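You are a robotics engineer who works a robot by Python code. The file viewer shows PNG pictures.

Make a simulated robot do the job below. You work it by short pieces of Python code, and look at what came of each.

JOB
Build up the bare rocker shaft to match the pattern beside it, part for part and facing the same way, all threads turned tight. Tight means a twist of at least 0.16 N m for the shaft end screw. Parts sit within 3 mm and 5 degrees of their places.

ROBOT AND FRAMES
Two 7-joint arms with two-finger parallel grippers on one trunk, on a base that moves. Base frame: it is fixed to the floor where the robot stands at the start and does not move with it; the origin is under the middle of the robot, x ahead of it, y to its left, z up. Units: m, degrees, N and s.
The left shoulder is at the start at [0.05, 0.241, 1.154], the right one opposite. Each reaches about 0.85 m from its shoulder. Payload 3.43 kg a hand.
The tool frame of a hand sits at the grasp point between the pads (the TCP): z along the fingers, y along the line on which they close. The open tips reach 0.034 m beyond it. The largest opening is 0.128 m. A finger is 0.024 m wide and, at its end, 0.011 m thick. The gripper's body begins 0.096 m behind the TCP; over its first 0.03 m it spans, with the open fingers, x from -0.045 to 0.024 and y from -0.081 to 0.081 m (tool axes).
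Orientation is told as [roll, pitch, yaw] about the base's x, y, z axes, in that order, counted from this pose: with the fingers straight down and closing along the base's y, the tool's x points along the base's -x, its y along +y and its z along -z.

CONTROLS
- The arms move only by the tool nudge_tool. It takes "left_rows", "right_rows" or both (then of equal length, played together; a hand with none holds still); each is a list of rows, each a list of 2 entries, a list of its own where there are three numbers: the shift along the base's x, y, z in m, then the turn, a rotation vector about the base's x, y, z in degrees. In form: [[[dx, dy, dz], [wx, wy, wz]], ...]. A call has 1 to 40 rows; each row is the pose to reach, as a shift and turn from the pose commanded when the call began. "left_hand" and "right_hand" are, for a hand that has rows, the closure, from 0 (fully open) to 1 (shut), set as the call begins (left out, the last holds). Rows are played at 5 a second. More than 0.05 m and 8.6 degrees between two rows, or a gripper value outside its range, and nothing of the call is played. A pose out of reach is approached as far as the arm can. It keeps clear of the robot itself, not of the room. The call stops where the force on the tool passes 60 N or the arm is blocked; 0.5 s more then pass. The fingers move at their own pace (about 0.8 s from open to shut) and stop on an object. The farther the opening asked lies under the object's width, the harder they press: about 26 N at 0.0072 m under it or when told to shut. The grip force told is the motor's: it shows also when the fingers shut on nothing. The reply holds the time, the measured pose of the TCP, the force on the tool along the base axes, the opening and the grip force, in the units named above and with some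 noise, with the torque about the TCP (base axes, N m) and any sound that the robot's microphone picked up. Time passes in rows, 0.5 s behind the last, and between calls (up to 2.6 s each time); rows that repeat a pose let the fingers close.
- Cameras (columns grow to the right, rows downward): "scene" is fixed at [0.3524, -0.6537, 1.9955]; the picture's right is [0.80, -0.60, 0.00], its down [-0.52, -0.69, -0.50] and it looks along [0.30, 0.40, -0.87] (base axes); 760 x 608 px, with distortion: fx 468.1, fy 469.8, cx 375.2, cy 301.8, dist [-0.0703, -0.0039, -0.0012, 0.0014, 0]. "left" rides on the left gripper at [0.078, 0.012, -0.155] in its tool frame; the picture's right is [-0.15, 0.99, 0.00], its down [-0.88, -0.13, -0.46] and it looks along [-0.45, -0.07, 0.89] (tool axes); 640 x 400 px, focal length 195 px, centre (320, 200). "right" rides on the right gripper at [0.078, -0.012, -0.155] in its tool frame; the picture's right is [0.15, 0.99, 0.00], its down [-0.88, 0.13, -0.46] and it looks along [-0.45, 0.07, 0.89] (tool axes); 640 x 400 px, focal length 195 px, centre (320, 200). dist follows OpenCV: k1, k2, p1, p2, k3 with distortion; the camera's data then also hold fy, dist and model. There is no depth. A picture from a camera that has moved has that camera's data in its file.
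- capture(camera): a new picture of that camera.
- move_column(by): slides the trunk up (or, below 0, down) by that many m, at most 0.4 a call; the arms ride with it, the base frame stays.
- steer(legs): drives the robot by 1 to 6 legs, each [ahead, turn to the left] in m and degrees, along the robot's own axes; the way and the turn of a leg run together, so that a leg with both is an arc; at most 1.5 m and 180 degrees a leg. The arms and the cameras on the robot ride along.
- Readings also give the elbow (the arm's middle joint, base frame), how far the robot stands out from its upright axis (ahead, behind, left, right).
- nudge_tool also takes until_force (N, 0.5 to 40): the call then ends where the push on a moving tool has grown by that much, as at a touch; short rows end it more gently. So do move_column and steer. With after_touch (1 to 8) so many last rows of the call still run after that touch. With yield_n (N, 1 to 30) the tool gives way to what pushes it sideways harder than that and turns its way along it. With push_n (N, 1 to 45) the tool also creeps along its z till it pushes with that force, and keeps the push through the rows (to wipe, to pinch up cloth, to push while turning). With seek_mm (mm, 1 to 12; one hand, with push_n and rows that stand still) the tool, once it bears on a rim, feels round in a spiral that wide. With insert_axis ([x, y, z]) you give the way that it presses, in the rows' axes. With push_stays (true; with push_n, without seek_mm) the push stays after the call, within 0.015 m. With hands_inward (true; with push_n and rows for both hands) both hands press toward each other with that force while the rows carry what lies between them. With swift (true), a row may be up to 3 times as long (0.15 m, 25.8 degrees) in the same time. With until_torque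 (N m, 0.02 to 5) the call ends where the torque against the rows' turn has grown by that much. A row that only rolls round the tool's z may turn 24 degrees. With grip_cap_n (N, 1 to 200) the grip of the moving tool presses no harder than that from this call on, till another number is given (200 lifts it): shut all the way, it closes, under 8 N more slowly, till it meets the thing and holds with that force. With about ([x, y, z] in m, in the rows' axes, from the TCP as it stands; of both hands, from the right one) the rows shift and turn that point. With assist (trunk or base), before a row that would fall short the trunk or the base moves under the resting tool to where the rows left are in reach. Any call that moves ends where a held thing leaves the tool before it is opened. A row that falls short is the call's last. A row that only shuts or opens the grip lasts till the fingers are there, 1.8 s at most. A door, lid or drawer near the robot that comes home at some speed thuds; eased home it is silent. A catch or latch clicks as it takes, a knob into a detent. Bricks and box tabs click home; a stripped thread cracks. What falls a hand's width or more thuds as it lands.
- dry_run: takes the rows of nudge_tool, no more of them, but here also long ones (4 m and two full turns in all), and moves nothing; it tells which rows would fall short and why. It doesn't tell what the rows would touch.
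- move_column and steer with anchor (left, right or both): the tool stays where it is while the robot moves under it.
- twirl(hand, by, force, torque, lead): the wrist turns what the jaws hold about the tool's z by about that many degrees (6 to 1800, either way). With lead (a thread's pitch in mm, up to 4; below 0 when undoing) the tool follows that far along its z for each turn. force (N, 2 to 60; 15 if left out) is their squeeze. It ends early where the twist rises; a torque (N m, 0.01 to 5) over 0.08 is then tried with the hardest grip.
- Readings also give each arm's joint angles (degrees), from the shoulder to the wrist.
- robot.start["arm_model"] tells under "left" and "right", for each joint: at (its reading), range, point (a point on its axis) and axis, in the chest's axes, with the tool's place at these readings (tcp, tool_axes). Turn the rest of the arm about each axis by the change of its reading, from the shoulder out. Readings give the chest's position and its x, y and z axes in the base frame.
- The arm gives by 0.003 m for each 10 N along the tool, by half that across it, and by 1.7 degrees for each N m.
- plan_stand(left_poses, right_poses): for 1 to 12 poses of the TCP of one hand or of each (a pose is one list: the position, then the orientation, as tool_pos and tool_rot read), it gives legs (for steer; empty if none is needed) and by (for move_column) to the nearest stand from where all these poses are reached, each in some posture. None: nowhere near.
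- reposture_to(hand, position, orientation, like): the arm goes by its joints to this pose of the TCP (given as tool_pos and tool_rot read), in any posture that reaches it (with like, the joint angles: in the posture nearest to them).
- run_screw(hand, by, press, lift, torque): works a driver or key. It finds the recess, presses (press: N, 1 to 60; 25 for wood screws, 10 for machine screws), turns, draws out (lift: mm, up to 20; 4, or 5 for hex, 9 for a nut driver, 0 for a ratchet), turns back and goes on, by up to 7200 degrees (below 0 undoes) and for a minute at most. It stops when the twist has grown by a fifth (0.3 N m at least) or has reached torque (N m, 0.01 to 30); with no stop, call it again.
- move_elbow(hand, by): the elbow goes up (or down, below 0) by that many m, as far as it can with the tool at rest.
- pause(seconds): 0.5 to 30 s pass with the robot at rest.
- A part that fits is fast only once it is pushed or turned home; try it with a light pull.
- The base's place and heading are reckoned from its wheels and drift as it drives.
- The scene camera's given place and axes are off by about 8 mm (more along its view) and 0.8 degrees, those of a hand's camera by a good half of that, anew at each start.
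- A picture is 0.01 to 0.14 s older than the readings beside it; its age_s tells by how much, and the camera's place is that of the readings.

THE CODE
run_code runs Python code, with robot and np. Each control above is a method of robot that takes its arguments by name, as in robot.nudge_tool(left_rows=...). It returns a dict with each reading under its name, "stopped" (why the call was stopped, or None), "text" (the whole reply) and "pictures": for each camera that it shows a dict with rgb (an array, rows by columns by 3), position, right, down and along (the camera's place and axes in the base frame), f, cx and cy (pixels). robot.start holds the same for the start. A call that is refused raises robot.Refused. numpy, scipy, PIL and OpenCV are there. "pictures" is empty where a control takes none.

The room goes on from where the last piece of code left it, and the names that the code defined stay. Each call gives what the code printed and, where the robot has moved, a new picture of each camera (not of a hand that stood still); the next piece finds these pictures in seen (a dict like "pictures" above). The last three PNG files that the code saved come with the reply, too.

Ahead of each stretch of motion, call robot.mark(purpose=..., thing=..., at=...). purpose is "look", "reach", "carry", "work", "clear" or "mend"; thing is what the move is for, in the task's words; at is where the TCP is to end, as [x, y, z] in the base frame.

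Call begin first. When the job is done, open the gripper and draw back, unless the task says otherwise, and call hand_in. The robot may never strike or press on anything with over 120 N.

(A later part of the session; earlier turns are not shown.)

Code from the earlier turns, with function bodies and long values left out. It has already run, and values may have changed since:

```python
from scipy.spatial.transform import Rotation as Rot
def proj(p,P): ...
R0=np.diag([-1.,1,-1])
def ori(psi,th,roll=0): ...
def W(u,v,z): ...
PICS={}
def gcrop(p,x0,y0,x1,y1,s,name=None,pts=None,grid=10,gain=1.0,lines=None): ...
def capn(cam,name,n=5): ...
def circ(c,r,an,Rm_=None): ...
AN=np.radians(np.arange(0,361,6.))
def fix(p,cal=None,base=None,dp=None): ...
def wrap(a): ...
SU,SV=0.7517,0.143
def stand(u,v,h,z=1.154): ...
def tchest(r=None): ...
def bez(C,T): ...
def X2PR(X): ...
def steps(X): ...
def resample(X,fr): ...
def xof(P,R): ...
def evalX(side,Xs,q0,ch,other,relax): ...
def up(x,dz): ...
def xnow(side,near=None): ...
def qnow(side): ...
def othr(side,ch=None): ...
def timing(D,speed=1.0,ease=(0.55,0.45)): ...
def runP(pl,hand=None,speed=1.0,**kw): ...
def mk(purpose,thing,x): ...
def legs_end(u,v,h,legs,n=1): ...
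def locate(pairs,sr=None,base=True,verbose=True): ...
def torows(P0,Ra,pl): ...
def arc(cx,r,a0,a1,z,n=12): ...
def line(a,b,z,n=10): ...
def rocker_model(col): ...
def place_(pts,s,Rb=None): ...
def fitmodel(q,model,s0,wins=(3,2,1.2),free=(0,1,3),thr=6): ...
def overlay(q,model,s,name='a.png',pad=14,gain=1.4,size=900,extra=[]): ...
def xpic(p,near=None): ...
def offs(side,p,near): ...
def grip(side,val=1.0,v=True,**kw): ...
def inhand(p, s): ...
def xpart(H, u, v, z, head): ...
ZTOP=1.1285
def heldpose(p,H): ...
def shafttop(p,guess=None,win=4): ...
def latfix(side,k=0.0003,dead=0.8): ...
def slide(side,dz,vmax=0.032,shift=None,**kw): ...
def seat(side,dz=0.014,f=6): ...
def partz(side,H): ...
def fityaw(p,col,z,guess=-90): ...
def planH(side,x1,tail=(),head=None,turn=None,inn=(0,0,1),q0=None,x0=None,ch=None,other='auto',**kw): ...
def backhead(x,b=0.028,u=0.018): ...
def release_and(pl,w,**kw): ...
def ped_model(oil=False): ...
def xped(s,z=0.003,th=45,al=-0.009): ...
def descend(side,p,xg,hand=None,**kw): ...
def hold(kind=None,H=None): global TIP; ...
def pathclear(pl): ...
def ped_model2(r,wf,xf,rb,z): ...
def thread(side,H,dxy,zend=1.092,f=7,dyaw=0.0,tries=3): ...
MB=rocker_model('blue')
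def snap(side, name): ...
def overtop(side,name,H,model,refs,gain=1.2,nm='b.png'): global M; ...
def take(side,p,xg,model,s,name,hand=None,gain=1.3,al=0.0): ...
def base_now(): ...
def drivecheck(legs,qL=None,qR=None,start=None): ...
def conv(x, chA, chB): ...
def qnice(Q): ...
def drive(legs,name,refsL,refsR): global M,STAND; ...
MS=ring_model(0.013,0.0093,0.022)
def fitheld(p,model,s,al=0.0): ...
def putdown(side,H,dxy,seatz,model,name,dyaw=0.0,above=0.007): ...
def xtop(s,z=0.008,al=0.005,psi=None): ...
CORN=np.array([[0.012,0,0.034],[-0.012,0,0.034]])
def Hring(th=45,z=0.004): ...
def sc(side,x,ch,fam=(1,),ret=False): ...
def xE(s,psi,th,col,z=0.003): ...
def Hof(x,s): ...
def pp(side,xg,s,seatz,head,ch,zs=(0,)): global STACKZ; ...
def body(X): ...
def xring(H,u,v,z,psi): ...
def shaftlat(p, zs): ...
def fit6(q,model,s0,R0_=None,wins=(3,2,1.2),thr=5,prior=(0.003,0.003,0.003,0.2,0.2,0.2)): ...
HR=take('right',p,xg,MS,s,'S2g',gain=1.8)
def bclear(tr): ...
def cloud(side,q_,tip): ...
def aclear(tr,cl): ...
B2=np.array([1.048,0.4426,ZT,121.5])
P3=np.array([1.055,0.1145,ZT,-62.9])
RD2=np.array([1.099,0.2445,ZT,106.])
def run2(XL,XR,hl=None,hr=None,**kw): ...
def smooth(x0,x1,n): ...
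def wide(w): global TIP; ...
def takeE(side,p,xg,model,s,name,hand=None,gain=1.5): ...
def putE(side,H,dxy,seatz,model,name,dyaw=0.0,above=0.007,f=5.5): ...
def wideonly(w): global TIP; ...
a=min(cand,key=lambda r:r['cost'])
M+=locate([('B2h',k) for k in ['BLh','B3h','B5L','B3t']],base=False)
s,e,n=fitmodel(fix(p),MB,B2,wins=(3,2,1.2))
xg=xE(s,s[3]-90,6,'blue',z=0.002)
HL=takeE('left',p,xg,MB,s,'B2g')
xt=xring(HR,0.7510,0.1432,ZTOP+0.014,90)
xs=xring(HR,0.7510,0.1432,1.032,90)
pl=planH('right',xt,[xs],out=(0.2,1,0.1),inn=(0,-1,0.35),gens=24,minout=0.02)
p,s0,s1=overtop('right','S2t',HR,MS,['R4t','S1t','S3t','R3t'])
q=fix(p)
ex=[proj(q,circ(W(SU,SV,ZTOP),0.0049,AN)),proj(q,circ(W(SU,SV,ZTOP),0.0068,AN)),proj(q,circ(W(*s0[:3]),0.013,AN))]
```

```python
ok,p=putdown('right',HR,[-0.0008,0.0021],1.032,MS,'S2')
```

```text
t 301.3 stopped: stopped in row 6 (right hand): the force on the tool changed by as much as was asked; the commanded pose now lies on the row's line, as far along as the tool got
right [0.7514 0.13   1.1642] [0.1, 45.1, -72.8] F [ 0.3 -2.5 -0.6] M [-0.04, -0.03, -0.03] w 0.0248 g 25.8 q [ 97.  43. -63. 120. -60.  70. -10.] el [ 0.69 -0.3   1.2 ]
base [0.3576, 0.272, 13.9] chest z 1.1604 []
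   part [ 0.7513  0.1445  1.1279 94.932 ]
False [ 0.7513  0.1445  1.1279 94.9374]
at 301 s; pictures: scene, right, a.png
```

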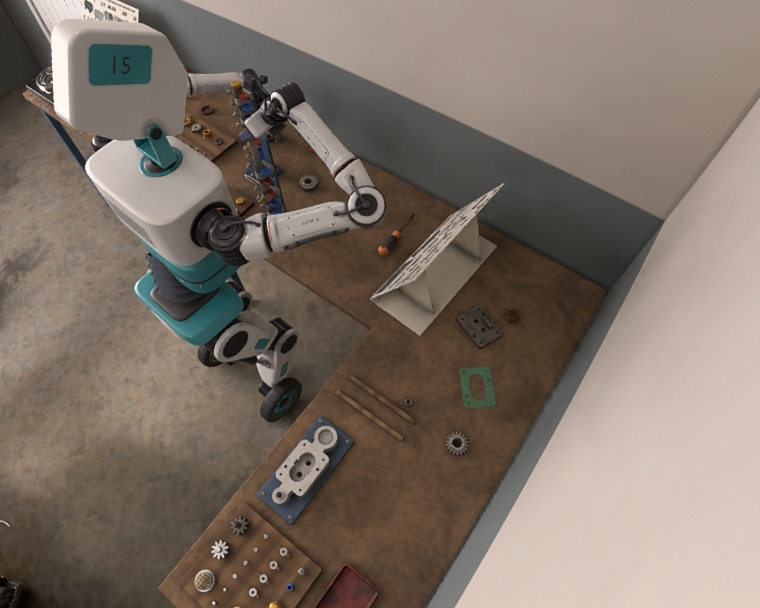

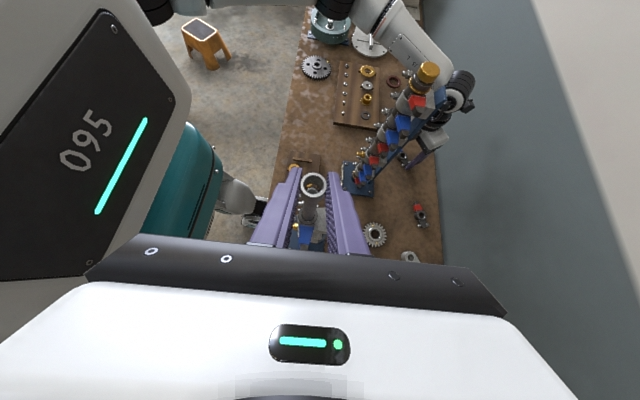

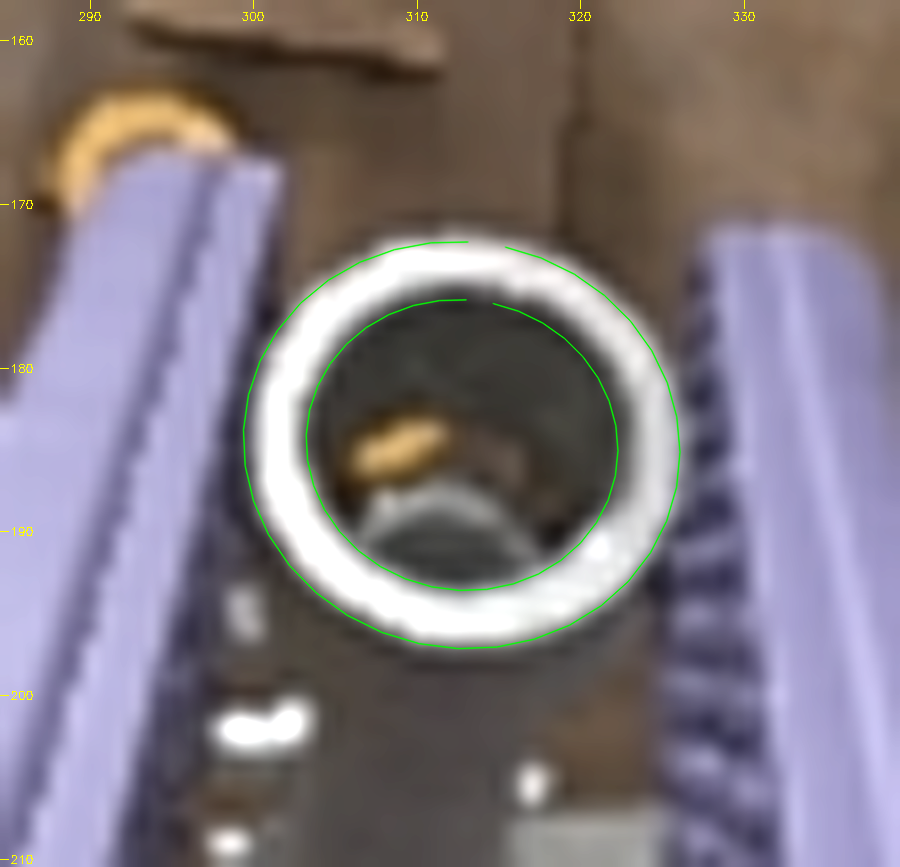

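```python
ok,p=putdown('right',HR,[0.0,-0.002],1.032,MS,'S2')
```

```text
t 302.8 stopped: stopped in row 5 (right hand): the force on the tool changed by as much as was asked; the commanded pose now lies on the row's line, as far along as the tool got
right [0.7513 0.1294 1.1527] [0.1, 45.0, -72.8] F [ 2.4 -3.6 -0.3] M [-0.02, -0.12, -0.04] w 0.0248 g 26.3 q [ 96.  44. -64. 121. -62.  69. -10.] el [ 0.69 -0.3   1.19]
base [0.3576, 0.272, 13.9] chest z 1.1604 []
   part [ 0.7515  0.1432  1.1171 94.9172]
t 304.4 stopped: None
right [0.7517 0.1277 1.1299] [0.2, 45.2, -72.8] F [2.2 1.4 0.1] M [0.02, -0.03, -0.06] w 0.0248 g 26.0 q [ 93.  45. -65. 124. -64.  67. -11.] el [ 0.68 -0.31  1.18]
base [0.3576, 0.272, 13.9] chest z 1.1604 []
   part [ 0.7519  0.1421  1.0928 94.8901]
True [ 0.752   0.1422  1.0928 94.8596]
t 305.6 stopped: None
right [0.7526 0.1291 1.0734] [0.0, 45.0, -72.9] F [-0.9 -3.8  0.8] M [-0.03, -0.01, 0.02] w 0.0248 g 25.8 q [ 86.  47. -69. 128. -71.  62. -12.] el [ 0.68 -0.31  1.15]
base [0.3576, 0.272, 13.9] chest z 1.1604 []
t 307.1 stopped: stopped in row 4 (right hand): the force on the tool changed by as much as was asked; the commanded pose now lies on the row's line, as far along as the tool got
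right [0.753  0.1271 1.0655] [0.1, 45.5, -72.8] F [-0.6  0.9  0.3] M [-0.01, 0.01, -0.02] w 0.0248 g 26.2 q [ 85.  48. -69. 128. -72.  61. -13.] el [ 0.67 -0.32  1.15]
base [0.3576, 0.272, 13.9] chest z 1.1603 []
seated [ 0.7523  0.142   1.0309 94.8625]
at 307 s; pictures: scene, right, a.png, b.png
```

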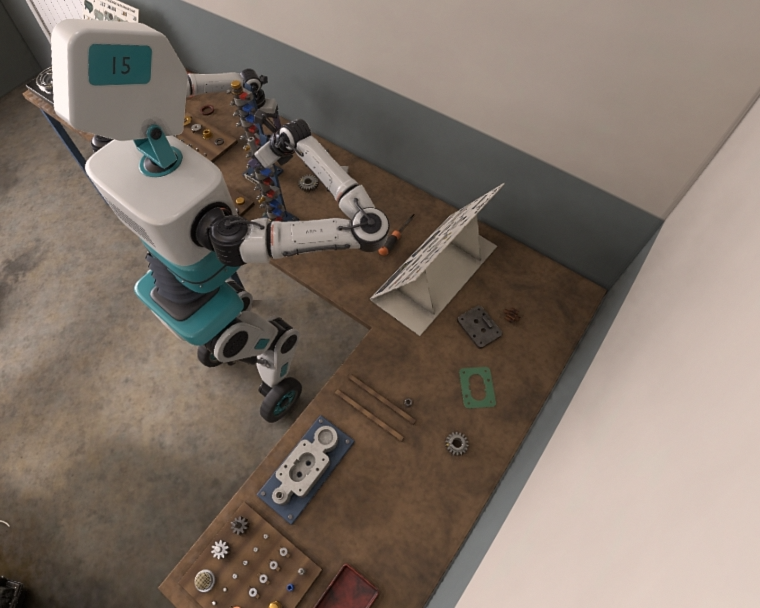

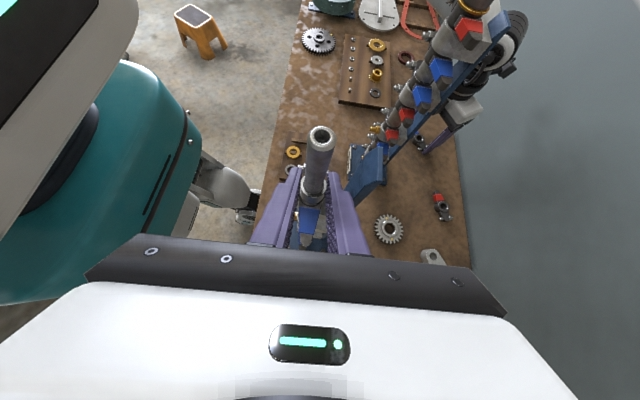

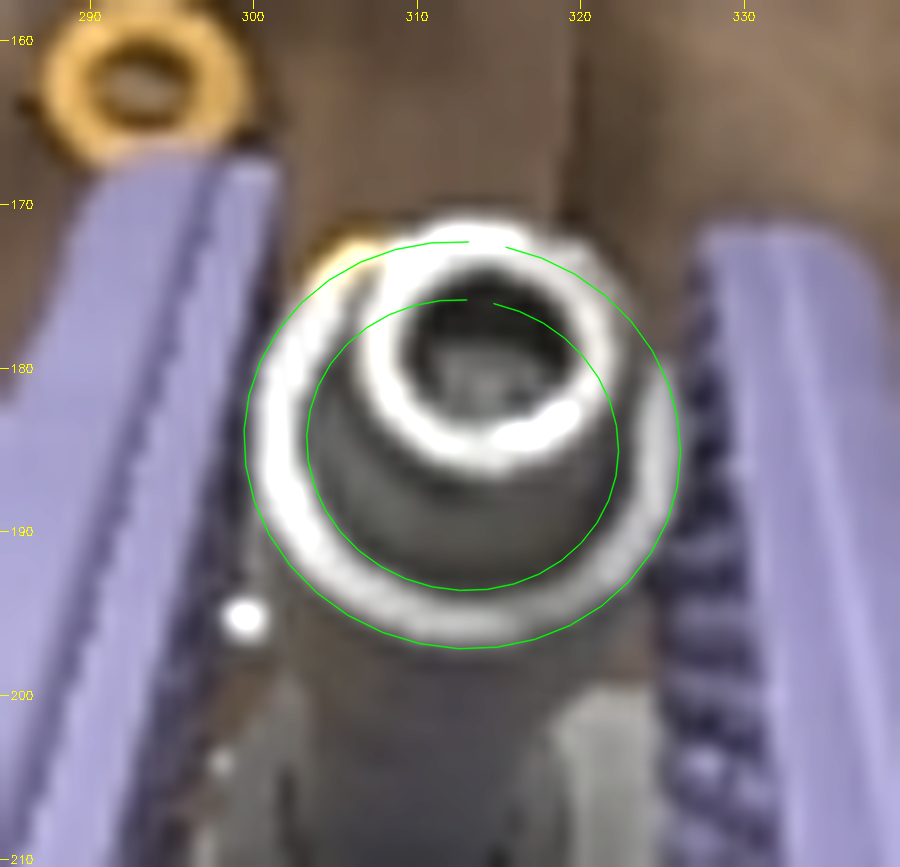

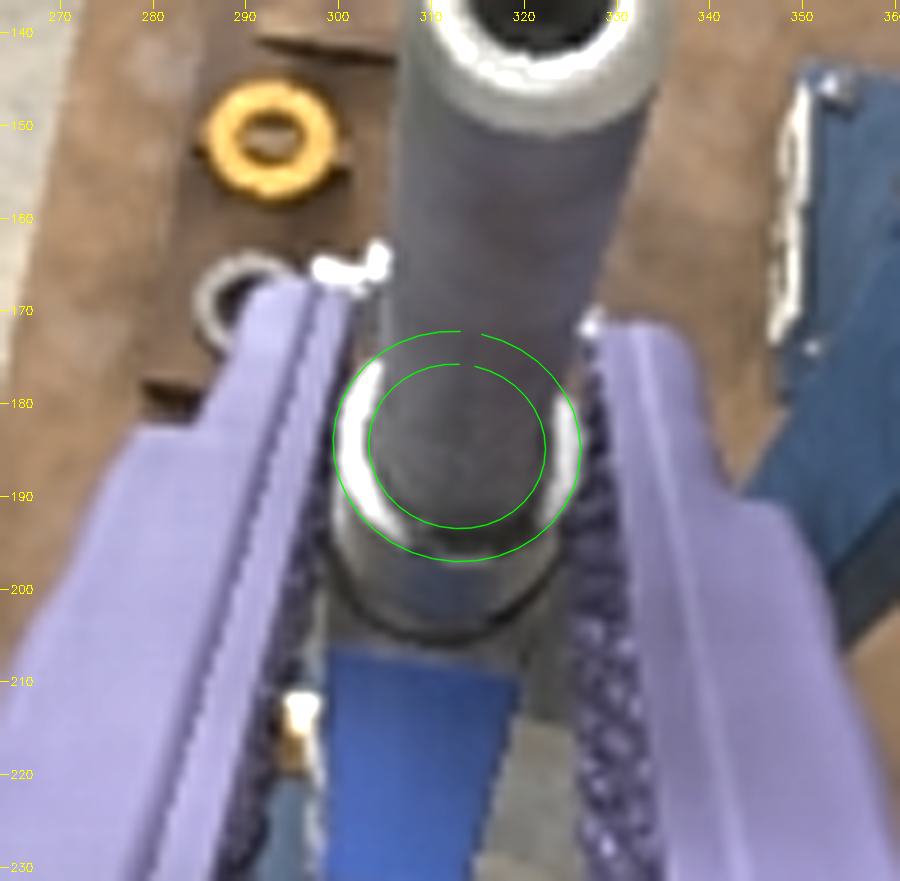

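```python
hold();u0,v0,h0,z0=base_now();ch=tchest();RR={}
for s_,t_ in[(0.0,14)]:
    e=legs_end(u0,v0,h0,[[s_,t_]])[-1];ch2=stand(*e,z0);print(e)
    for ps in(P3[3],P3[3]+180):
        hold();STACKZ=1.035
        xg=xtop(P3,psi=ps);xh=up(xg,0.045);xp=conv(xh,ch2,ch)
        a=planH('right',xp,[],head=backhead(xnow('right')),gens=16,other=None)
        o=evalX('right',np.linspace(xh,xg,4)[None],a['q'],ch2,None,0);print('   down',{k:np.round(o[k][0].min(),3) for k in('ca','ch','cb','mg')},o['E'].max(),np.round(o['Q'][0,-1]))
        Hq=Hof(xg,P3);hold('ped',Hq);STACKZ=1.071
        xs=xpart(Hq,SU,SV,1.071,0)
        c=planH('right',xpart(Hq,SU,SV,ZTOP+0.014,0),[xs],head=np.array([0,0,0.035]),inn=(0,-1,0.7),q0=o['Q'][0,-1],x0=xg,ch=ch2,other=None,gens=16)
        wideonly(0.06);xg2=xE(RD2,RD2[3]-90,27,'red',z=0.002)
        d=planH('right',up(xg2,0.04),[xg2],head=np.array([0,0,0.06]),q0=c['qend'],x0=xs,ch=ch2,other=None,gens=16)
        Hq=Hof(xg2,RD2);hold('rocker',Hq);wide(0.0855);STACKZ=1.095
        f_=planH('right',xpart(Hq,SU,SV,ZTOP+0.014,-90),[xpart(Hq,SU,SV,1.095,-90)],head=np.array([0,0,0.035]),inn=(0,-1,0.7),q0=d['qend'],x0=xg2,ch=ch2,other=None,gens=16)
        RR[ps]=a;print()
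hold();STACKZ=1.053
```

```text
(np.float64(0.4247468191044284), np.float64(0.15419360035393123), np.float64(10.998405152180183))
OK  cost 10.0 rows 22 len 0.43 err 0.0000 mg 16 arm 0.092 hand 0.058 tip 0.000 body 0.063 rate 8 [ 83.  16. -92.  48. -92.  83. 106.] [ 83.  16. -92.  48. -92.  83. 106.]
BAD cost 86.3 rows 30 len 0.58 err 0.1499 mg 0 arm 0.080 hand 0.058 tip 0.007 body 0.064 rate 17 [ 111.   16. -147.   99. -118.   33. -172.] [ 111.   16. -147.   99. -118.   33. -172.]
   down {'ca': np.float64(0.063), 'ch': np.float64(0.03), 'cb': np.float64(0.058), 'mg': np.float64(32.471)} 2.318801146855905e-07 [ 79.  14. -93.  44. -93.  78. 105.]
OK  cost 9.8 rows 14 len 0.56 err 0.0000 mg 11 arm 0.052 hand 0.039 tip -0.000 body 0.065 rate 13 [129.  26. -84. 103. -50. 103.  94.] [123.  28. -88. 113. -57.  94.  97.]
OK  cost 19.3 rows 12 len 0.56 err 0.0000 mg 12 arm 0.033 hand 0.021 tip -0.001 body 0.038 rate 9 [  87.    5. -108.   56. -105.   55.   55.] [  82.    3. -110.   51. -106.   51.   54.]
OK  cost 15.6 rows 23 len 0.69 err 0.0000 mg 9 arm 0.057 hand 0.034 tip -0.002 body 0.062 rate 19 [ 128.   25. -100.   87.  -29.  105. -102.] [ 125.   27. -102.   93.  -33.   99. -102.]
BAD cost 105.2 rows 25 len 0.65 err 0.2221 mg 0 arm 0.048 hand 0.034 tip -0.000 body 0.040 rate 12 [ 150.    4. -147.   75.   -6.  107.  172.] [ 148.    8. -147.   86.   -4.   93.  172.]

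OK  cost 6.4 rows 9 len 0.42 err 0.0000 mg 18 arm 0.092 hand 0.053 tip -0.000 body 0.063 rate 16 [ 82.  16. -90.  48. -94.  83. -74.] [ 82.  16. -90.  48. -94.  83. -74.]
   down {'ca': np.float64(0.063), 'ch': np.float64(0.02), 'cb': np.float64(0.058), 'mg': np.float64(31.681)} 2.2911418365347046e-07 [ 78.  14. -91.  44. -95.  79. -76.]
OK  cost 10.7 rows 15 len 0.55 err 0.0000 mg 10 arm 0.083 hand 0.034 tip -0.002 body 0.064 rate 17 [126.  26. -81. 103. -52. 105. -84.] [120.  28. -85. 113. -58.  97. -81.]
OK  cost 22.8 rows 21 len 0.58 err 0.0000 mg 10 arm 0.033 hand 0.021 tip -0.002 body 0.033 rate 11 [  93.    3. -122.   56.  -93.   48.   56.] [  88.    1. -123.   51.  -95.   45.   56.]
BAD cost 117.6 rows 28 len 0.67 err 0.2391 mg 0 arm 0.060 hand 0.021 tip 0.000 body 0.055 rate 22 [ 106.   11. -147.   83. -164.    8. -172.] [  99.   10. -147.   76. -164.    6. -172.]
OK  cost 13.8 rows 22 len 0.69 err 0.0000 mg 10 arm 0.065 hand 0.034 tip -0.002 body 0.054 rate 18 [ 129.   25. -101.   87.  -29.  105. -102.] [ 125.   26. -103.   93.  -32.   99. -103.]
BAD cost 105.0 rows 25 len 0.66 err 0.2221 mg 0 arm 0.049 hand 0.034 tip 0.000 body 0.039 rate 12 [ 150.    4. -147.   74.   -6.  107.  172.] [ 148.    8. -147.   86.   -4.   93.  172.]
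at 307 s; pictures: none, as the robot has not moved
```

```python
hold();STACKZ=1.035
xgP=xtop(P3,psi=P3[3]);xp=conv(up(xgP,0.045),ch2,ch)
a=planH('right',xp,[],head=backhead(xnow('right')),gens=28,N=64,turn=0);print(pathclear(a));assert a['ok']
mk('reach','pedestal',xgP)
release_and(a,0.033)
hold('rocker',HL);wide(0.0945);STACKZ=1.053
xt=xpart(HL,0.7508,0.1429,ZTOP+0.014,-90);xs=xpart(HL,0.7508,0.1429,1.053,-90);print(xt)
q6c=lambda Q:(np.maximum(0,Q[:,5]-104)/4)**2
cand=[planH('left',xt,[xs],head=np.array([0,0,0.035]),inn=i_,gens=30,N=64,seed=k,turn=tr_,qcost=q6c) for k,(i_,tr_) in enumerate([((-0.1,1,0.7),0 if wrap(xt[3]-xnow('left')[3])>0 else 1),((0.5,0.5,0.7),0 if wrap(xt[3]-xnow('left')[3])>0 else 1)])]
```

```text
OK  cost 10.0 rows 22 len 0.42 err 0.0000 mg 16 arm 0.092 hand 0.058 tip -0.000 body 0.063 rate 8 [ 82.  16. -90.  48. -94.  83. 106.] [ 82.  16. -90.  48. -94.  83. 106.]
[ 13  30  40  54  74  96 118 134 147 158 167 173 158 145 134 123 114 106  98  92  85  79  72  67]
t 313.0 stopped: None
right [ 1.0263 -0.0438  0.8454] [0.1, -0.6, 120.1] F [-0.2 -0.2  0.2] M [-0.03, 0.0, 0.0] w 0.0326 g 0.1 q [ 82.  16. -88.  49. -95.  84. 106.] el [ 0.76 -0.18  1.12]
base [0.3576, 0.272, 13.9] chest z 1.1585 []
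  q-pred [-0.  1.  1.  1. -1.  1.  0.]
[  0.7529   0.1343   1.1808 179.2899   6.0668  -0.101 ]
BAD cost 170.3 rows 25 len 0.82 err 0.2684 mg 0 arm 0.049 hand 0.042 tip -0.001 body -0.018 rate 19 [ 119.  -23. -147.    2.  -18.  115.  172.] [ 107.  -23. -147.    2.  -19.  115.  172.]
BAD cost 169.0 rows 24 len 0.80 err 0.1827 mg 0 arm 0.025 hand 0.038 tip 0.000 body -0.029 rate 17 [ 170.   -5. -147.  102.   15.   68.  172.] [ 170.  -14. -147.  122.   38.   38.  172.]
at 313 s; pictures: scene, right
```

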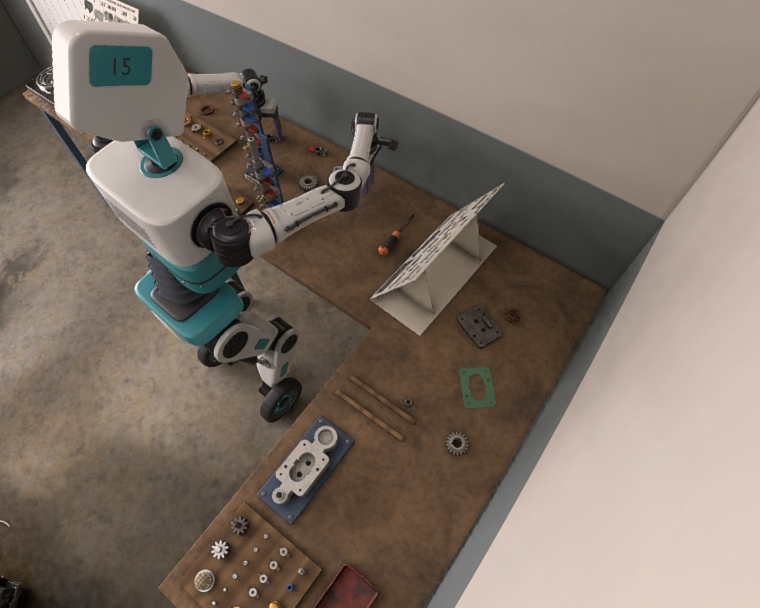

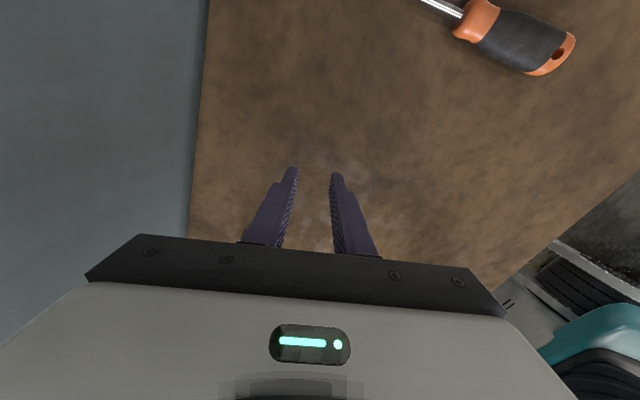

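```python
cand=[planH('left',xt,[xs],head=np.array([0,0,0.035]),inn=i_,gens=32,N=64,seed=k,turn=-1,qcost=q6c) for k,i_ in enumerate([(-0.1,1,0.7),(0.5,0.5,0.7),(0.2,1,0.4)])]
pl=min(cand,key=lambda r:r['cost']);print(pathclear(pl));print(np.round(timing(pl['D']),3));print(np.round(pl['o']['Q'][::2]));print({k:np.round(pl['o'][k],3) for k in('ca','ch','cb')})
```

```text
BAD cost 31.8 rows 28 len 0.77 err 0.0000 mg 0 arm 0.042 hand 0.036 tip -0.000 body 0.050 rate 8 [123.  11. -80.  88. -51. 105. -92.] [115.  14. -86. 100. -58.  95. -89.]
BAD cost 31.5 rows 29 len 0.81 err 0.0000 mg 0 arm 0.043 hand 0.036 tip 0.000 body 0.051 rate 8 [123.  12. -81.  88. -51. 105. -92.] [116.  14. -86. 100. -58.  95. -89.]
BAD cost 30.4 rows 28 len 0.75 err 0.0000 mg 0 arm 0.050 hand 0.038 tip -0.000 body 0.051 rate 7 [123.  12. -81.  88. -51. 105. -92.] [116.  14. -87. 100. -57.  95. -89.]
[26 61 88 90 90 79 77 71 68 62 61 65 71 76 80 84 88 91 92 94 95 96 96 96 87 72 56 37 22 14]
[[   1.042    0.45     0.824   29.603    6.023   -0.062]
 [   1.043    0.449    0.867   23.824    6.171    1.667]
 [   1.045    0.444    0.912   17.413    6.954    5.248]
 [   1.047    0.437    0.956   11.07     8.36     8.855]
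 [   1.048    0.426    1.       4.298   10.341   12.151]
 [   1.047    0.414    1.04    -2.783   12.701   14.831]
 [   1.045    0.401    1.076  -10.033   15.23    16.815]
 [   1.041    0.387    1.108  -17.425   17.784   18.141]
 [   1.036    0.373    1.135  -24.932   20.241   18.866]
 [   1.029    0.359    1.159  -32.527   22.519   19.095]
 [   1.021    0.345    1.178  -40.192   24.557   18.911]
 [   1.012    0.331    1.195  -47.913   26.299   18.378]
 [   1.002    0.318    1.208  -55.676   27.719   17.573]
 [   0.991    0.306    1.219  -63.469   28.807   16.561]
 [   0.979    0.294    1.227  -71.28    29.552   15.391]
 [   0.966    0.284    1.234  -79.099   29.91    14.097]
 [   0.953    0.273    1.238  -86.914   29.928   12.733]
 [   0.939    0.264    1.241  -94.713   29.576   11.326]
 [   0.924    0.254    1.242 -102.487   28.872    9.908]
 [   0.908    0.246    1.242 -110.226   27.829    8.506]
 [   0.893    0.238    1.241 -117.917   26.444    7.145]
 [   0.876    0.23     1.239 -125.559   24.756    5.841]
 [   0.86     0.222    1.235 -133.136   22.749    4.621]
 [   0.843    0.215    1.23  -140.655   20.482    3.489]
 [   0.826    0.207    1.225 -148.103   17.944    2.477]
 [   0.809    0.198    1.218 -155.492   15.193    1.592]
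 [   0.792    0.188    1.211 -162.833   12.277    0.852]
 [   0.775    0.174    1.201 -170.166    9.302    0.287]
 [   0.759    0.151    1.188 -177.623    6.628   -0.056]
 [   0.753    0.134    1.181 -180.71     6.067   -0.101]]
[[ 90.  42. -97.  67. -90.  77.  49.]
 [ 98.  46. -90.  69. -82.  82.  31.]
 [103.  44. -83.  65. -74.  88.  15.]
 [107.  39. -79.  59. -68.  95.  -0.]
 [110.  33. -75.  53. -64. 102. -15.]
 [111.  28. -72.  48. -61. 109. -30.]
 [113.  23. -73.  47. -57. 115. -44.]
 [120.  21. -87.  51. -44. 115. -61.]
 [123.  20. -89.  61. -42. 115. -73.]
 [123.  19. -86.  73. -45. 113. -82.]
 [124.  17. -82.  86. -48. 108. -89.]
 [120.  13. -84.  95. -54. 100. -91.]]
{'ca': array([0.05 , 0.063, 0.071, 0.094, 0.117, 0.12 , 0.123, 0.126, 0.128, 0.127, 0.126, 0.128, 0.131, 0.138, 0.149, 0.165, 0.184, 0.186, 0.188, 0.189, 0.187,
       0.171, 0.127, 0.082]), 'ch': array([0.038, 0.042, 0.047, 0.05 , 0.059, 0.065, 0.075, 0.086, 0.093, 0.096, 0.099, 0.107, 0.119, 0.127, 0.138, 0.154, 0.168, 0.166, 0.165, 0.165, 0.168,
       0.15 , 0.105, 0.06 ]), 'cb': array([0.11 , 0.115, 0.116, 0.116, 0.113, 0.11 , 0.105, 0.1  , 0.095, 0.09 , 0.085, 0.08 , 0.076, 0.073, 0.071, 0.069, 0.068, 0.068, 0.067, 0.065, 0.062,
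       0.051, 0.054, 0.057])}
at 313 s; pictures: none, as the robot has not moved
```

```python
def tiltpath(C,x0,x1,dpsi,tilt,n=80,ybez=(0,0.0,0.35,0.7,1,1)):
    # positions by a Bezier curve; the turn about the upright runs along, a room-fixed lean swells midway
    t=np.linspace(0,1,n);P=bez(np.c_[np.array(C,float),np.zeros((len(C),3))],n)[:,:3]
    yb=bez(np.c_[np.array(ybez,float),np.zeros((len(ybez),5))],n)[:,0];X=[];prev=x0[3]
    for i in range(n):
        x=x0+(x1-x0)*yb[i];x[3]=x0[3]+dpsi*yb[i];R=X2PR(x)[1]
        R=Rot.from_rotvec(np.radians(np.cross([0,0,-1.],tilt))*np.sin(np.pi*t[i]**1.3)**1.5).as_matrix()@R
        e=Rot.from_matrix(R@R0.T).as_euler('ZXY',degrees=True);ps=prev+wrap(e[0]-180-prev);prev=ps
        X.append(np.r_[P[i],ps,e[2],e[1]])
    return np.array(X)
x0=xnow('left');ch=tchest();oth=othr('right',ch) if 0 else othr('left',ch);best=None
for zc in(1.20,1.26):
  for tl in[(14,-14,0),(20,-12,0),(10,-22,0),(22,-22,0)]:
    for mid in[(1.07,0.36),(1.06,0.30)]:
        C=[x0[:3],x0[:3]+[0,0,0.16],[mid[0],mid[1],zc],[0.93,0.19,zc],xt[:3]+[0.03,0.02,0.035],xt[:3]]
        D=tiltpath(C,x0,xt,wrap(xt[3]-x0[3])-360,tl);Xs=resample(D,np.linspace(0,1,31)[1:])
        o=evalX('left',Xs[None],qnow('left'),ch,oth,0);r_=[round(float(o[k].min()),3) for k in('mg','ca','ch','cb')]+[round(float(o['ct'][0,2:-3].min()),3),round(float(steps(D).sum()),1)]
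        print(zc,tl,mid,r_,np.round(o['Q'][0,-1]))
```

```text
1.2 (14, -14, 0) (1.07, 0.36) [3.233, 0.037, 0.011, 0.048, 0.002, 28.6] [115.  10. -71.  88. -58. 112. -87.]
1.2 (14, -14, 0) (1.06, 0.3) [3.005, 0.033, 0.009, 0.047, 0.009, 28.6] [115.   9. -70.  88. -58. 112. -87.]
1.2 (20, -12, 0) (1.07, 0.36) [4.2, 0.036, 0.006, 0.048, -0.002, 29.1] [116.  10. -72.  88. -57. 111. -88.]
1.2 (20, -12, 0) (1.06, 0.3) [4.006, 0.03, 0.005, 0.048, 0.009, 29.2] [116.  10. -72.  88. -57. 111. -88.]
1.2 (10, -22, 0) (1.07, 0.36) [2.803, 0.037, 0.018, 0.047, 0.004, 29.2] [114.   9. -70.  88. -58. 112. -87.]
1.2 (10, -22, 0) (1.06, 0.3) [2.574, 0.035, 0.016, 0.047, 0.007, 29.3] [114.   9. -70.  88. -58. 112. -87.]
1.2 (22, -22, 0) (1.07, 0.36) [4.821, 0.037, 0.008, 0.048, 0.002, 30.6] [117.  10. -73.  88. -56. 110. -88.]
1.2 (22, -22, 0) (1.06, 0.3) [4.684, 0.032, 0.008, 0.048, 0.008, 30.6] [117.  10. -73.  88. -56. 110. -88.]
1.26 (14, -14, 0) (1.07, 0.36) [2.728, 0.037, 0.026, 0.047, 0.011, 28.8] [114.   9. -70.  88. -58. 112. -87.]
1.26 (14, -14, 0) (1.06, 0.3) [2.475, 0.034, 0.024, 0.047, 0.017, 28.8] [114.   9. -70.  88. -58. 113. -87.]
1.26 (20, -12, 0) (1.07, 0.36) [3.667, 0.037, 0.021, 0.048, 0.009, 29.3] [115.  10. -71.  88. -57. 111. -87.]
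1.26 (20, -12, 0) (1.06, 0.3) [3.443, 0.033, 0.019, 0.048, 0.019, 29.3] [115.  10. -71.  88. -57. 112. -87.]
1.26 (10, -22, 0) (1.07, 0.36) [2.327, 0.037, 0.029, 0.047, 0.014, 29.4] [114.   9. -70.  88. -58. 113. -86.]
1.26 (10, -22, 0) (1.06, 0.3) [2.074, 0.035, 0.027, 0.047, 0.02, 29.5] [114.   9. -69.  88. -59. 113. -86.]
1.26 (22, -22, 0) (1.07, 0.36) [4.302, 0.037, 0.021, 0.048, 0.014, 30.7] [116.  10. -72.  88. -57. 111. -88.]
1.26 (22, -22, 0) (1.06, 0.3) [4.124, 0.035, 0.018, 0.048, 0.02, 30.8] [116.  10. -72.  88. -57. 111. -88.]
at 313 s; pictures: none, as the robot has not moved
```

```python
mk('carry','blue rocker',xs)
runP(pl)
p,s0,s1=overtop('left','B2t',HL,MB,['B3t','P1t','BLt','RLt'])
q=fix(p);s0,Rp=heldpose(p,HL)
ex=[proj(q,circ(W(SU,SV,ZTOP),0.0049,AN)),proj(q,circ(W(SU,SV,ZTOP),0.0068,AN))]
overlay(q,MB[:1],s0,'a.png',extra=ex,gain=1.4,pad=8);print(partz('left',HL),shafttop(p,win=3))
```

```text
t 319.4 stopped: None
left [0.7544 0.135  1.1807] [-0.2, 6.2, 16.6] F [ 0.   1.  -2.4] M [-0.04, -0.03, 0.03] w 0.0935 g 25.9 q [128.  12. -87.  88. -47. 101. -96.] el [0.73 0.42 1.35]
base [0.3576, 0.272, 13.9] chest z 1.161 []
  q-pred [ 4.  1. -6. -0.  4. -4. -3.]
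{('B2t', 'B3t'): (157, 0.14), ('B2t', 'P1t'): (99, 0.14), ('B2t', 'BLt'): (27, 0.14), ('B2t', 'RLt'): (53, 0.16)}
B2t [ 1.   2.   0.4  0.4 -0.2  2.4]
BASE [ 0.0074 -0.0008  0.0343]
part [  0.7529   0.1453   1.1432 -89.8141] refit [  0.7532   0.1465   1.1432 -90.7052] 0.29 90
[  0.7511   0.1431   1.1425 -89.9621] (array([0.752 , 0.1445, 1.1285]), np.float64(0.0048), 0.11, 43)
at 319 s; pictures: scene, left, b.png, a.png
```

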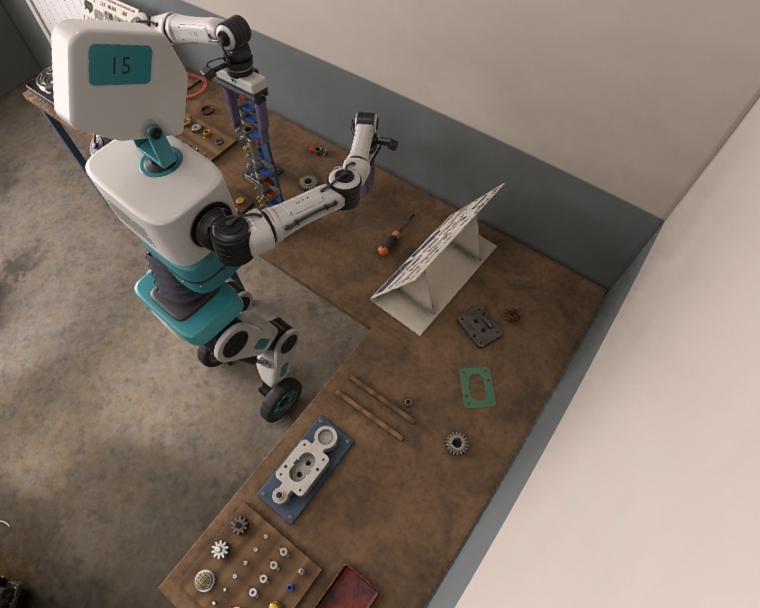

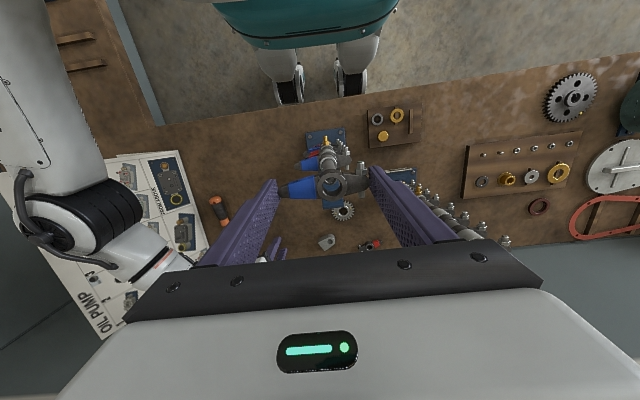

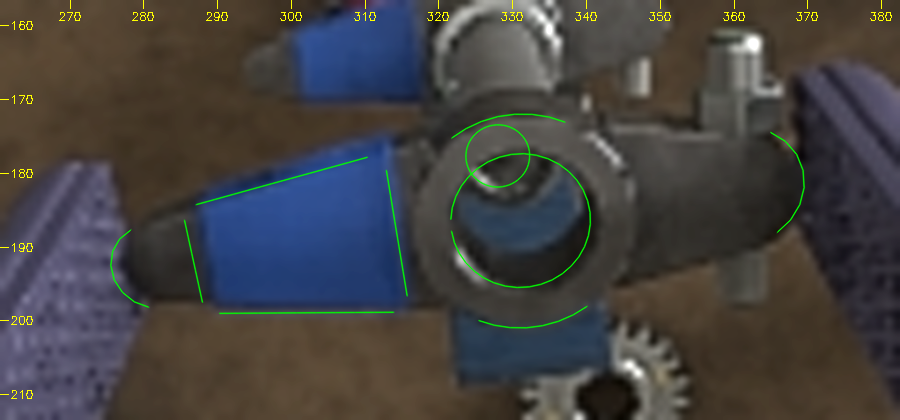

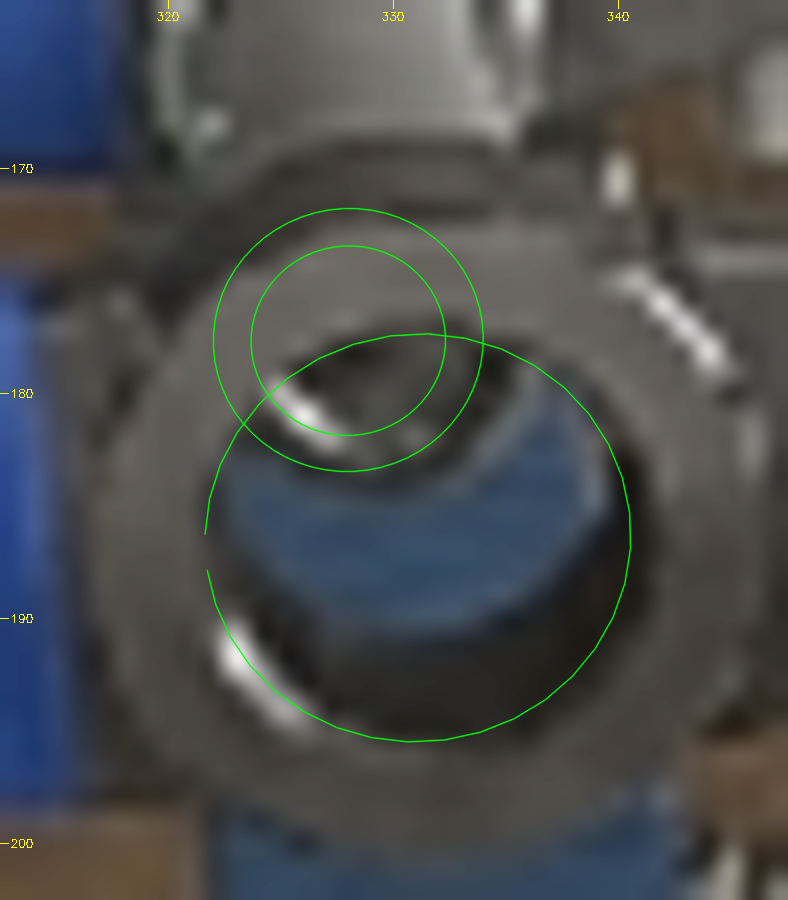

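```python
ok,p=putE('left',HL,[-0.0002,-0.001],1.053,MB,'B2',dyaw=0.4)
```

```text
t 321.6 stopped: None
left [0.7533 0.1346 1.1373] [-0.2, 6.3, 16.7] F [-0.6  0.9 -2.7] M [-0.04, 0.0, 0.02] w 0.0935 g 26.5 q [124.  13. -89.  95. -50.  96. -93.] el [0.74 0.43 1.33]
base [0.3576, 0.272, 13.9] chest z 1.161 []
   part [  0.7509   0.1424   1.0983 -89.6138]
True [  0.7509   0.1424   1.0983 -89.6496]
t 322.5 stopped: None
left [0.754  0.1338 1.1001] [-0.3, 6.3, 16.7] F [-0.7  0.4 -1.5] M [0.0, -0.02, 0.01] w 0.0935 g 26.2 q [121.  14. -92.  99. -53.  91. -92.] el [0.75 0.43 1.32]
base [0.3576, 0.272, 13.9] chest z 1.1607 []
t 323.7 stopped: stopped in row 3 (left hand): the force on the tool changed by as much as was asked; the commanded pose now lies on the row's line, as far along as the tool got
left [0.7541 0.1324 1.0919] [-0.1, 6.1, 16.6] F [ 2.2  2.5 -1.2] M [0.09, -0.02, -0.05] w 0.0935 g 26.4 q [121.  14. -92. 100. -54.  90. -92.] el [0.75 0.44 1.32]
base [0.3576, 0.272, 13.9] chest z 1.1606 []
seated [  0.7518   0.1411   1.0538 -89.7968]
at 324 s; pictures: scene, left, a.png, b.png
```

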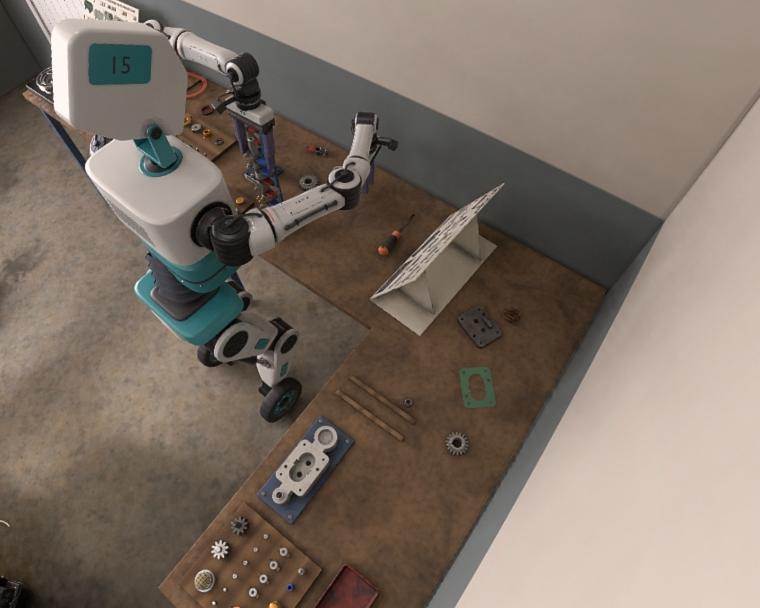

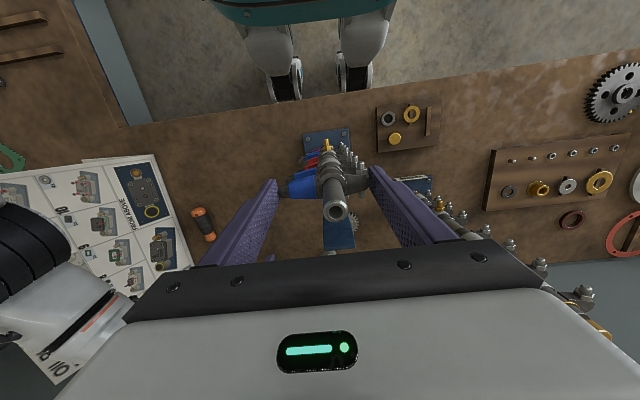

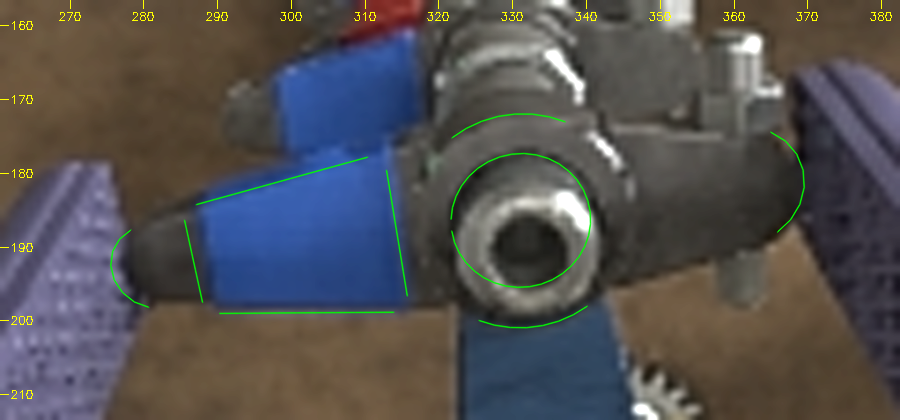

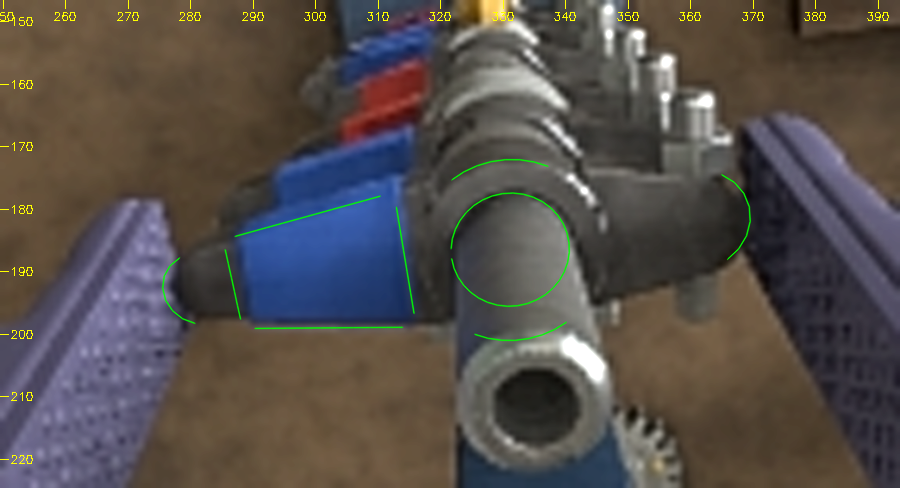

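```python
hold();STACKZ=1.113
WS=np.array([0.697,0.335,0.783,0]);CO=np.array([0.699,0.284,0.776,0]);SC=np.array([0.744,0.298,0.775,0])
def xT(u,v,ztip,psi,th,zc=None):
    # hand over a round part; lowest finger corner at ztip, pad centred on the part's axis at height zc
    R=ori(psi,th);zc=ztip+0.007 if zc is None else zc;z=R[:,2];P=np.array([u,v,zc])-z*0.024
    for _ in range(4):
        low=min((P+R@k)[2] for k in CORN);P=P+z*(ztip-low)/z[2]
    return np.r_[P,psi,th,0]
for th in(0,12,20):
    print(th,'washer',[(ps,round(float(sc('left',xT(*WS[:2],0.778,ps,th),ch2)),1)) for ps in(0,180)],'collar',[(ps,round(float(sc('left',xT(*CO[:2],0.777,ps,th),ch2)),1)) for ps in(0,-45,-90,-135,180)],'top',[(ps,round(float(sc('left',xT(SU,SV,1.14,ps,th),ch2)),1)) for ps in(90,0,-45,-90,-135,180)])
print('screw',[(ps,round(float(sc('left',xT(*SC[:2],0.778,ps,0),ch2)),1)) for ps in range(-180,180,30)])
gcrop(PICS['B4L'],360,115,480,210,8,'a.png',gain=1.5);gcrop(PICS['BLh'],410,170,600,290,5,'b.png',gain=1.4);gcrop(PICS['P1s'],90,0,260,130,5,'c.png',gain=1.3)
```

```text
0 washer [(0, 1.0), (180, 1.0)] collar [(0, 0.8), (-45, 0.2), (-90, 0.3), (-135, 1.1), (180, 0.8)] top [(90, 1.2), (0, 1.2), (-45, 1.2), (-90, 1.2), (-135, 1.2), (180, 1.2)]
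12 washer [(0, 0.3), (180, 1.4)] collar [(0, 0.6), (-45, 0.6), (-90, 1.0), (-135, 1.6), (180, 0.8)] top [(90, 0.5), (0, 1.5), (-45, 1.9), (-90, 1.9), (-135, 1.5), (180, 0.9)]
20 washer [(0, 0.0), (180, 0.5)] collar [(0, 0.3), (-45, 0.3), (-90, 1.0), (-135, 1.2), (180, 0.5)] top [(90, -0.0), (0, 1.6), (-45, 1.8), (-90, 2.3), (-135, 1.6), (180, 0.6)]
screw [(-180, 1.4), (-150, 1.3), (-120, 0.9), (-90, 0.5), (-60, 0.4), (-30, 1.3), (0, 0.6), (30, 0.4), (60, 1.4), (90, 0.7), (120, 0.9), (150, 0.9)]
at 324 s; pictures: a.png, b.png, c.png
```

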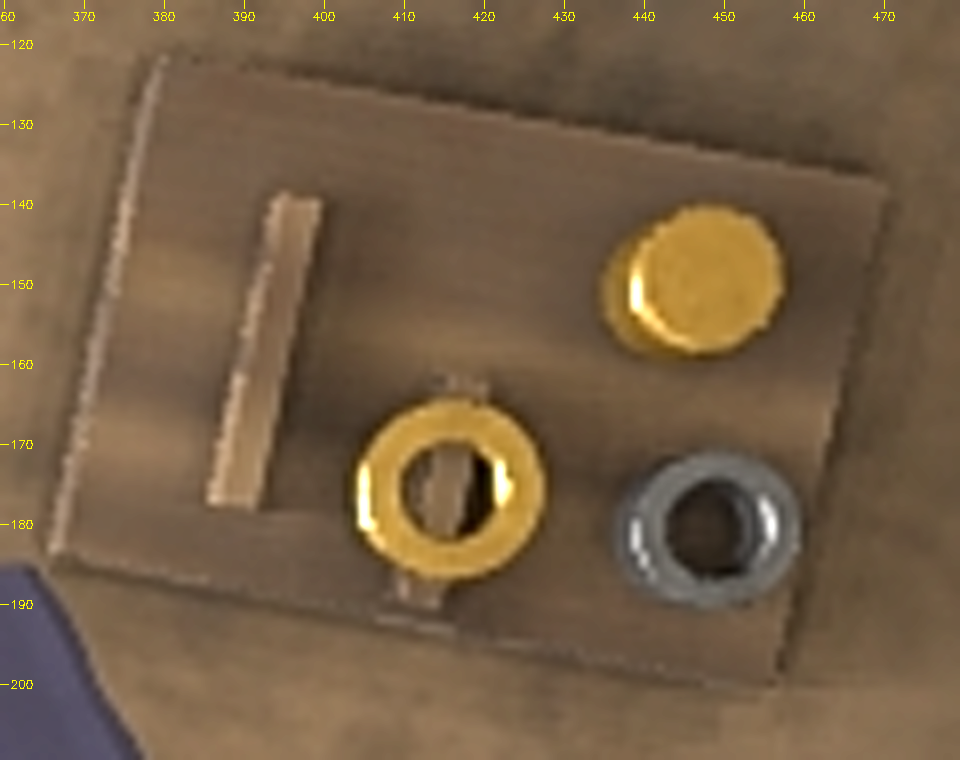

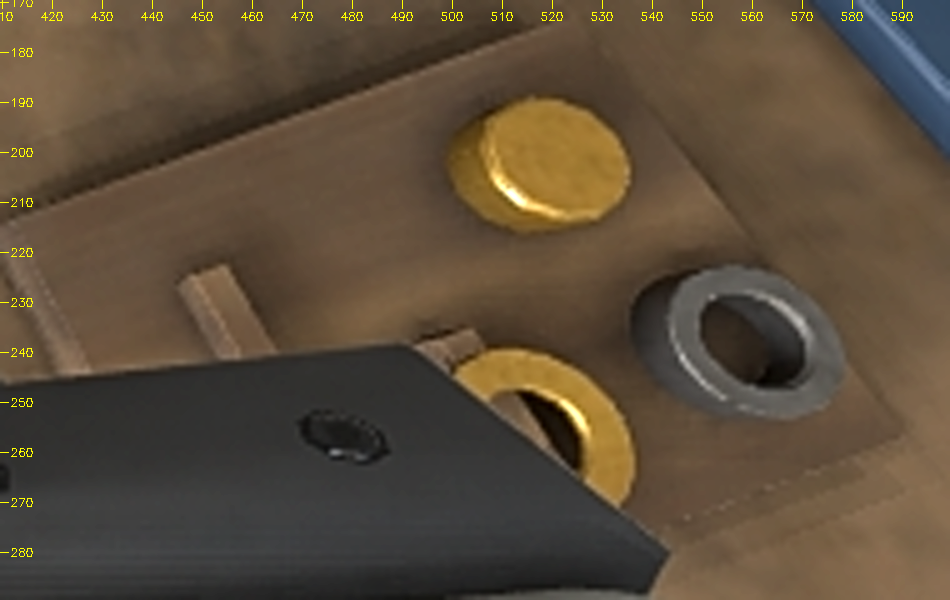

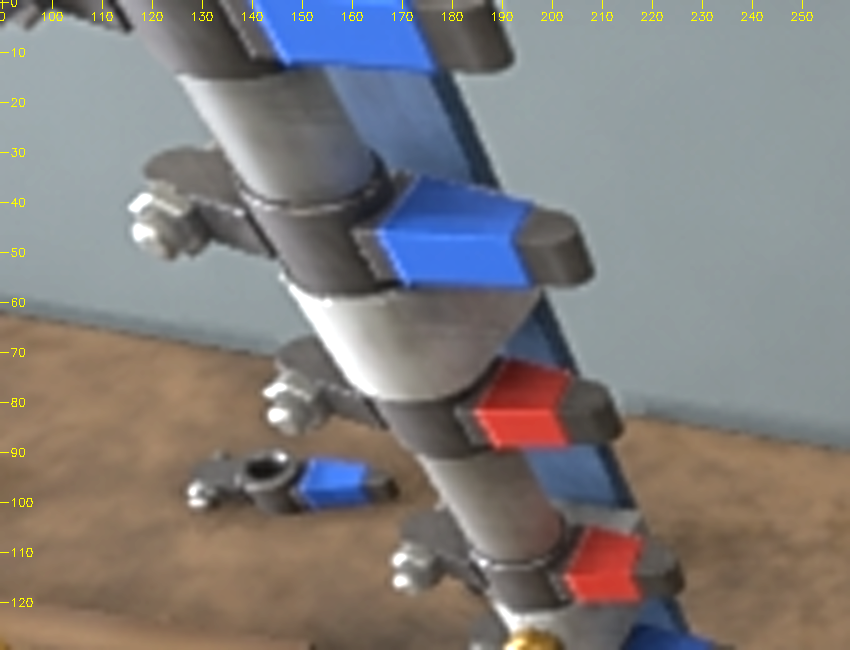

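```python
wideonly(0.114);STACKZ=1.045
x0=xnow('left');xpk=np.array([0.725,0.345,0.915,-194+360*round((x0[3]+194)/360),10,0.])
a=planH('left',xpk,[],head=np.array([0,0,0.06]),inn=(0,0.1,1),gens=30,N=64,turn=0);print(pathclear(a));print(np.round(timing(a['D']),3));print({k:np.round(a['o'][k],3) for k in('ca','ch','cb')})
hold();STACKZ=1.072;drivecheck([[0,14]],qL=a['q'])
```

```text
OK  cost 6.6 rows 10 len 0.46 err 0.0000 mg 12 arm 0.051 hand 0.053 tip -0.001 body 0.059 rate 12 [  98.   55. -102.  132.  -81.   87. -115.] [  98.   55. -102.  132.  -81.   87. -115.]
[43 50 59 71 72 61 68 67 68 74 74 75 74]
[[  0.754   0.132   1.116 179.493   6.043  -0.073]
 [  0.755   0.135   1.158 179.191   6.019  -0.712]
 [  0.762   0.162   1.19  178.693   5.079  -7.959]
 [  0.767   0.199   1.21  179.96    3.973 -15.133]
 [  0.766   0.241   1.205 181.988   3.399 -19.015]
 [  0.76    0.272   1.176 182.471   3.765 -18.244]
 [  0.753   0.293   1.14  181.365   4.598 -15.534]
 [  0.746   0.31    1.101 179.215   5.633 -12.198]
 [  0.739   0.323   1.06  176.355   6.757  -8.719]
 [  0.733   0.334   1.019 173.044   7.899  -5.369]
 [  0.729   0.342   0.977 169.596   8.974  -2.422]
 [  0.725   0.346   0.934 166.668   9.815  -0.341]
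 [  0.725   0.345   0.915 166.     10.      0.   ]]
{'ca': array([0.16 , 0.176, 0.191, 0.205, 0.211, 0.202, 0.192, 0.18 , 0.168, 0.155, 0.141, 0.128, 0.116, 0.104, 0.093, 0.084, 0.076, 0.068, 0.063, 0.061, 0.058,
       0.051]), 'ch': array([0.139, 0.153, 0.153, 0.15 , 0.146, 0.142, 0.134, 0.125, 0.116, 0.108, 0.099, 0.09 , 0.083, 0.073, 0.065, 0.062, 0.062, 0.058, 0.054, 0.054, 0.054,
       0.053]), 'cb': array([0.059, 0.069, 0.078, 0.088, 0.094, 0.092, 0.09 , 0.09 , 0.091, 0.093, 0.095, 0.091, 0.087, 0.087, 0.087, 0.087, 0.083, 0.078, 0.074, 0.07 , 0.067,
       0.066])}
end [ 0.424  0.153 11.004] {'left': array([0.054, 0.059, 0.127]), 'right': array([0.063, 0.031, 0.066])} body 0.032
at 324 s; pictures: none, as the robot has not moved
```

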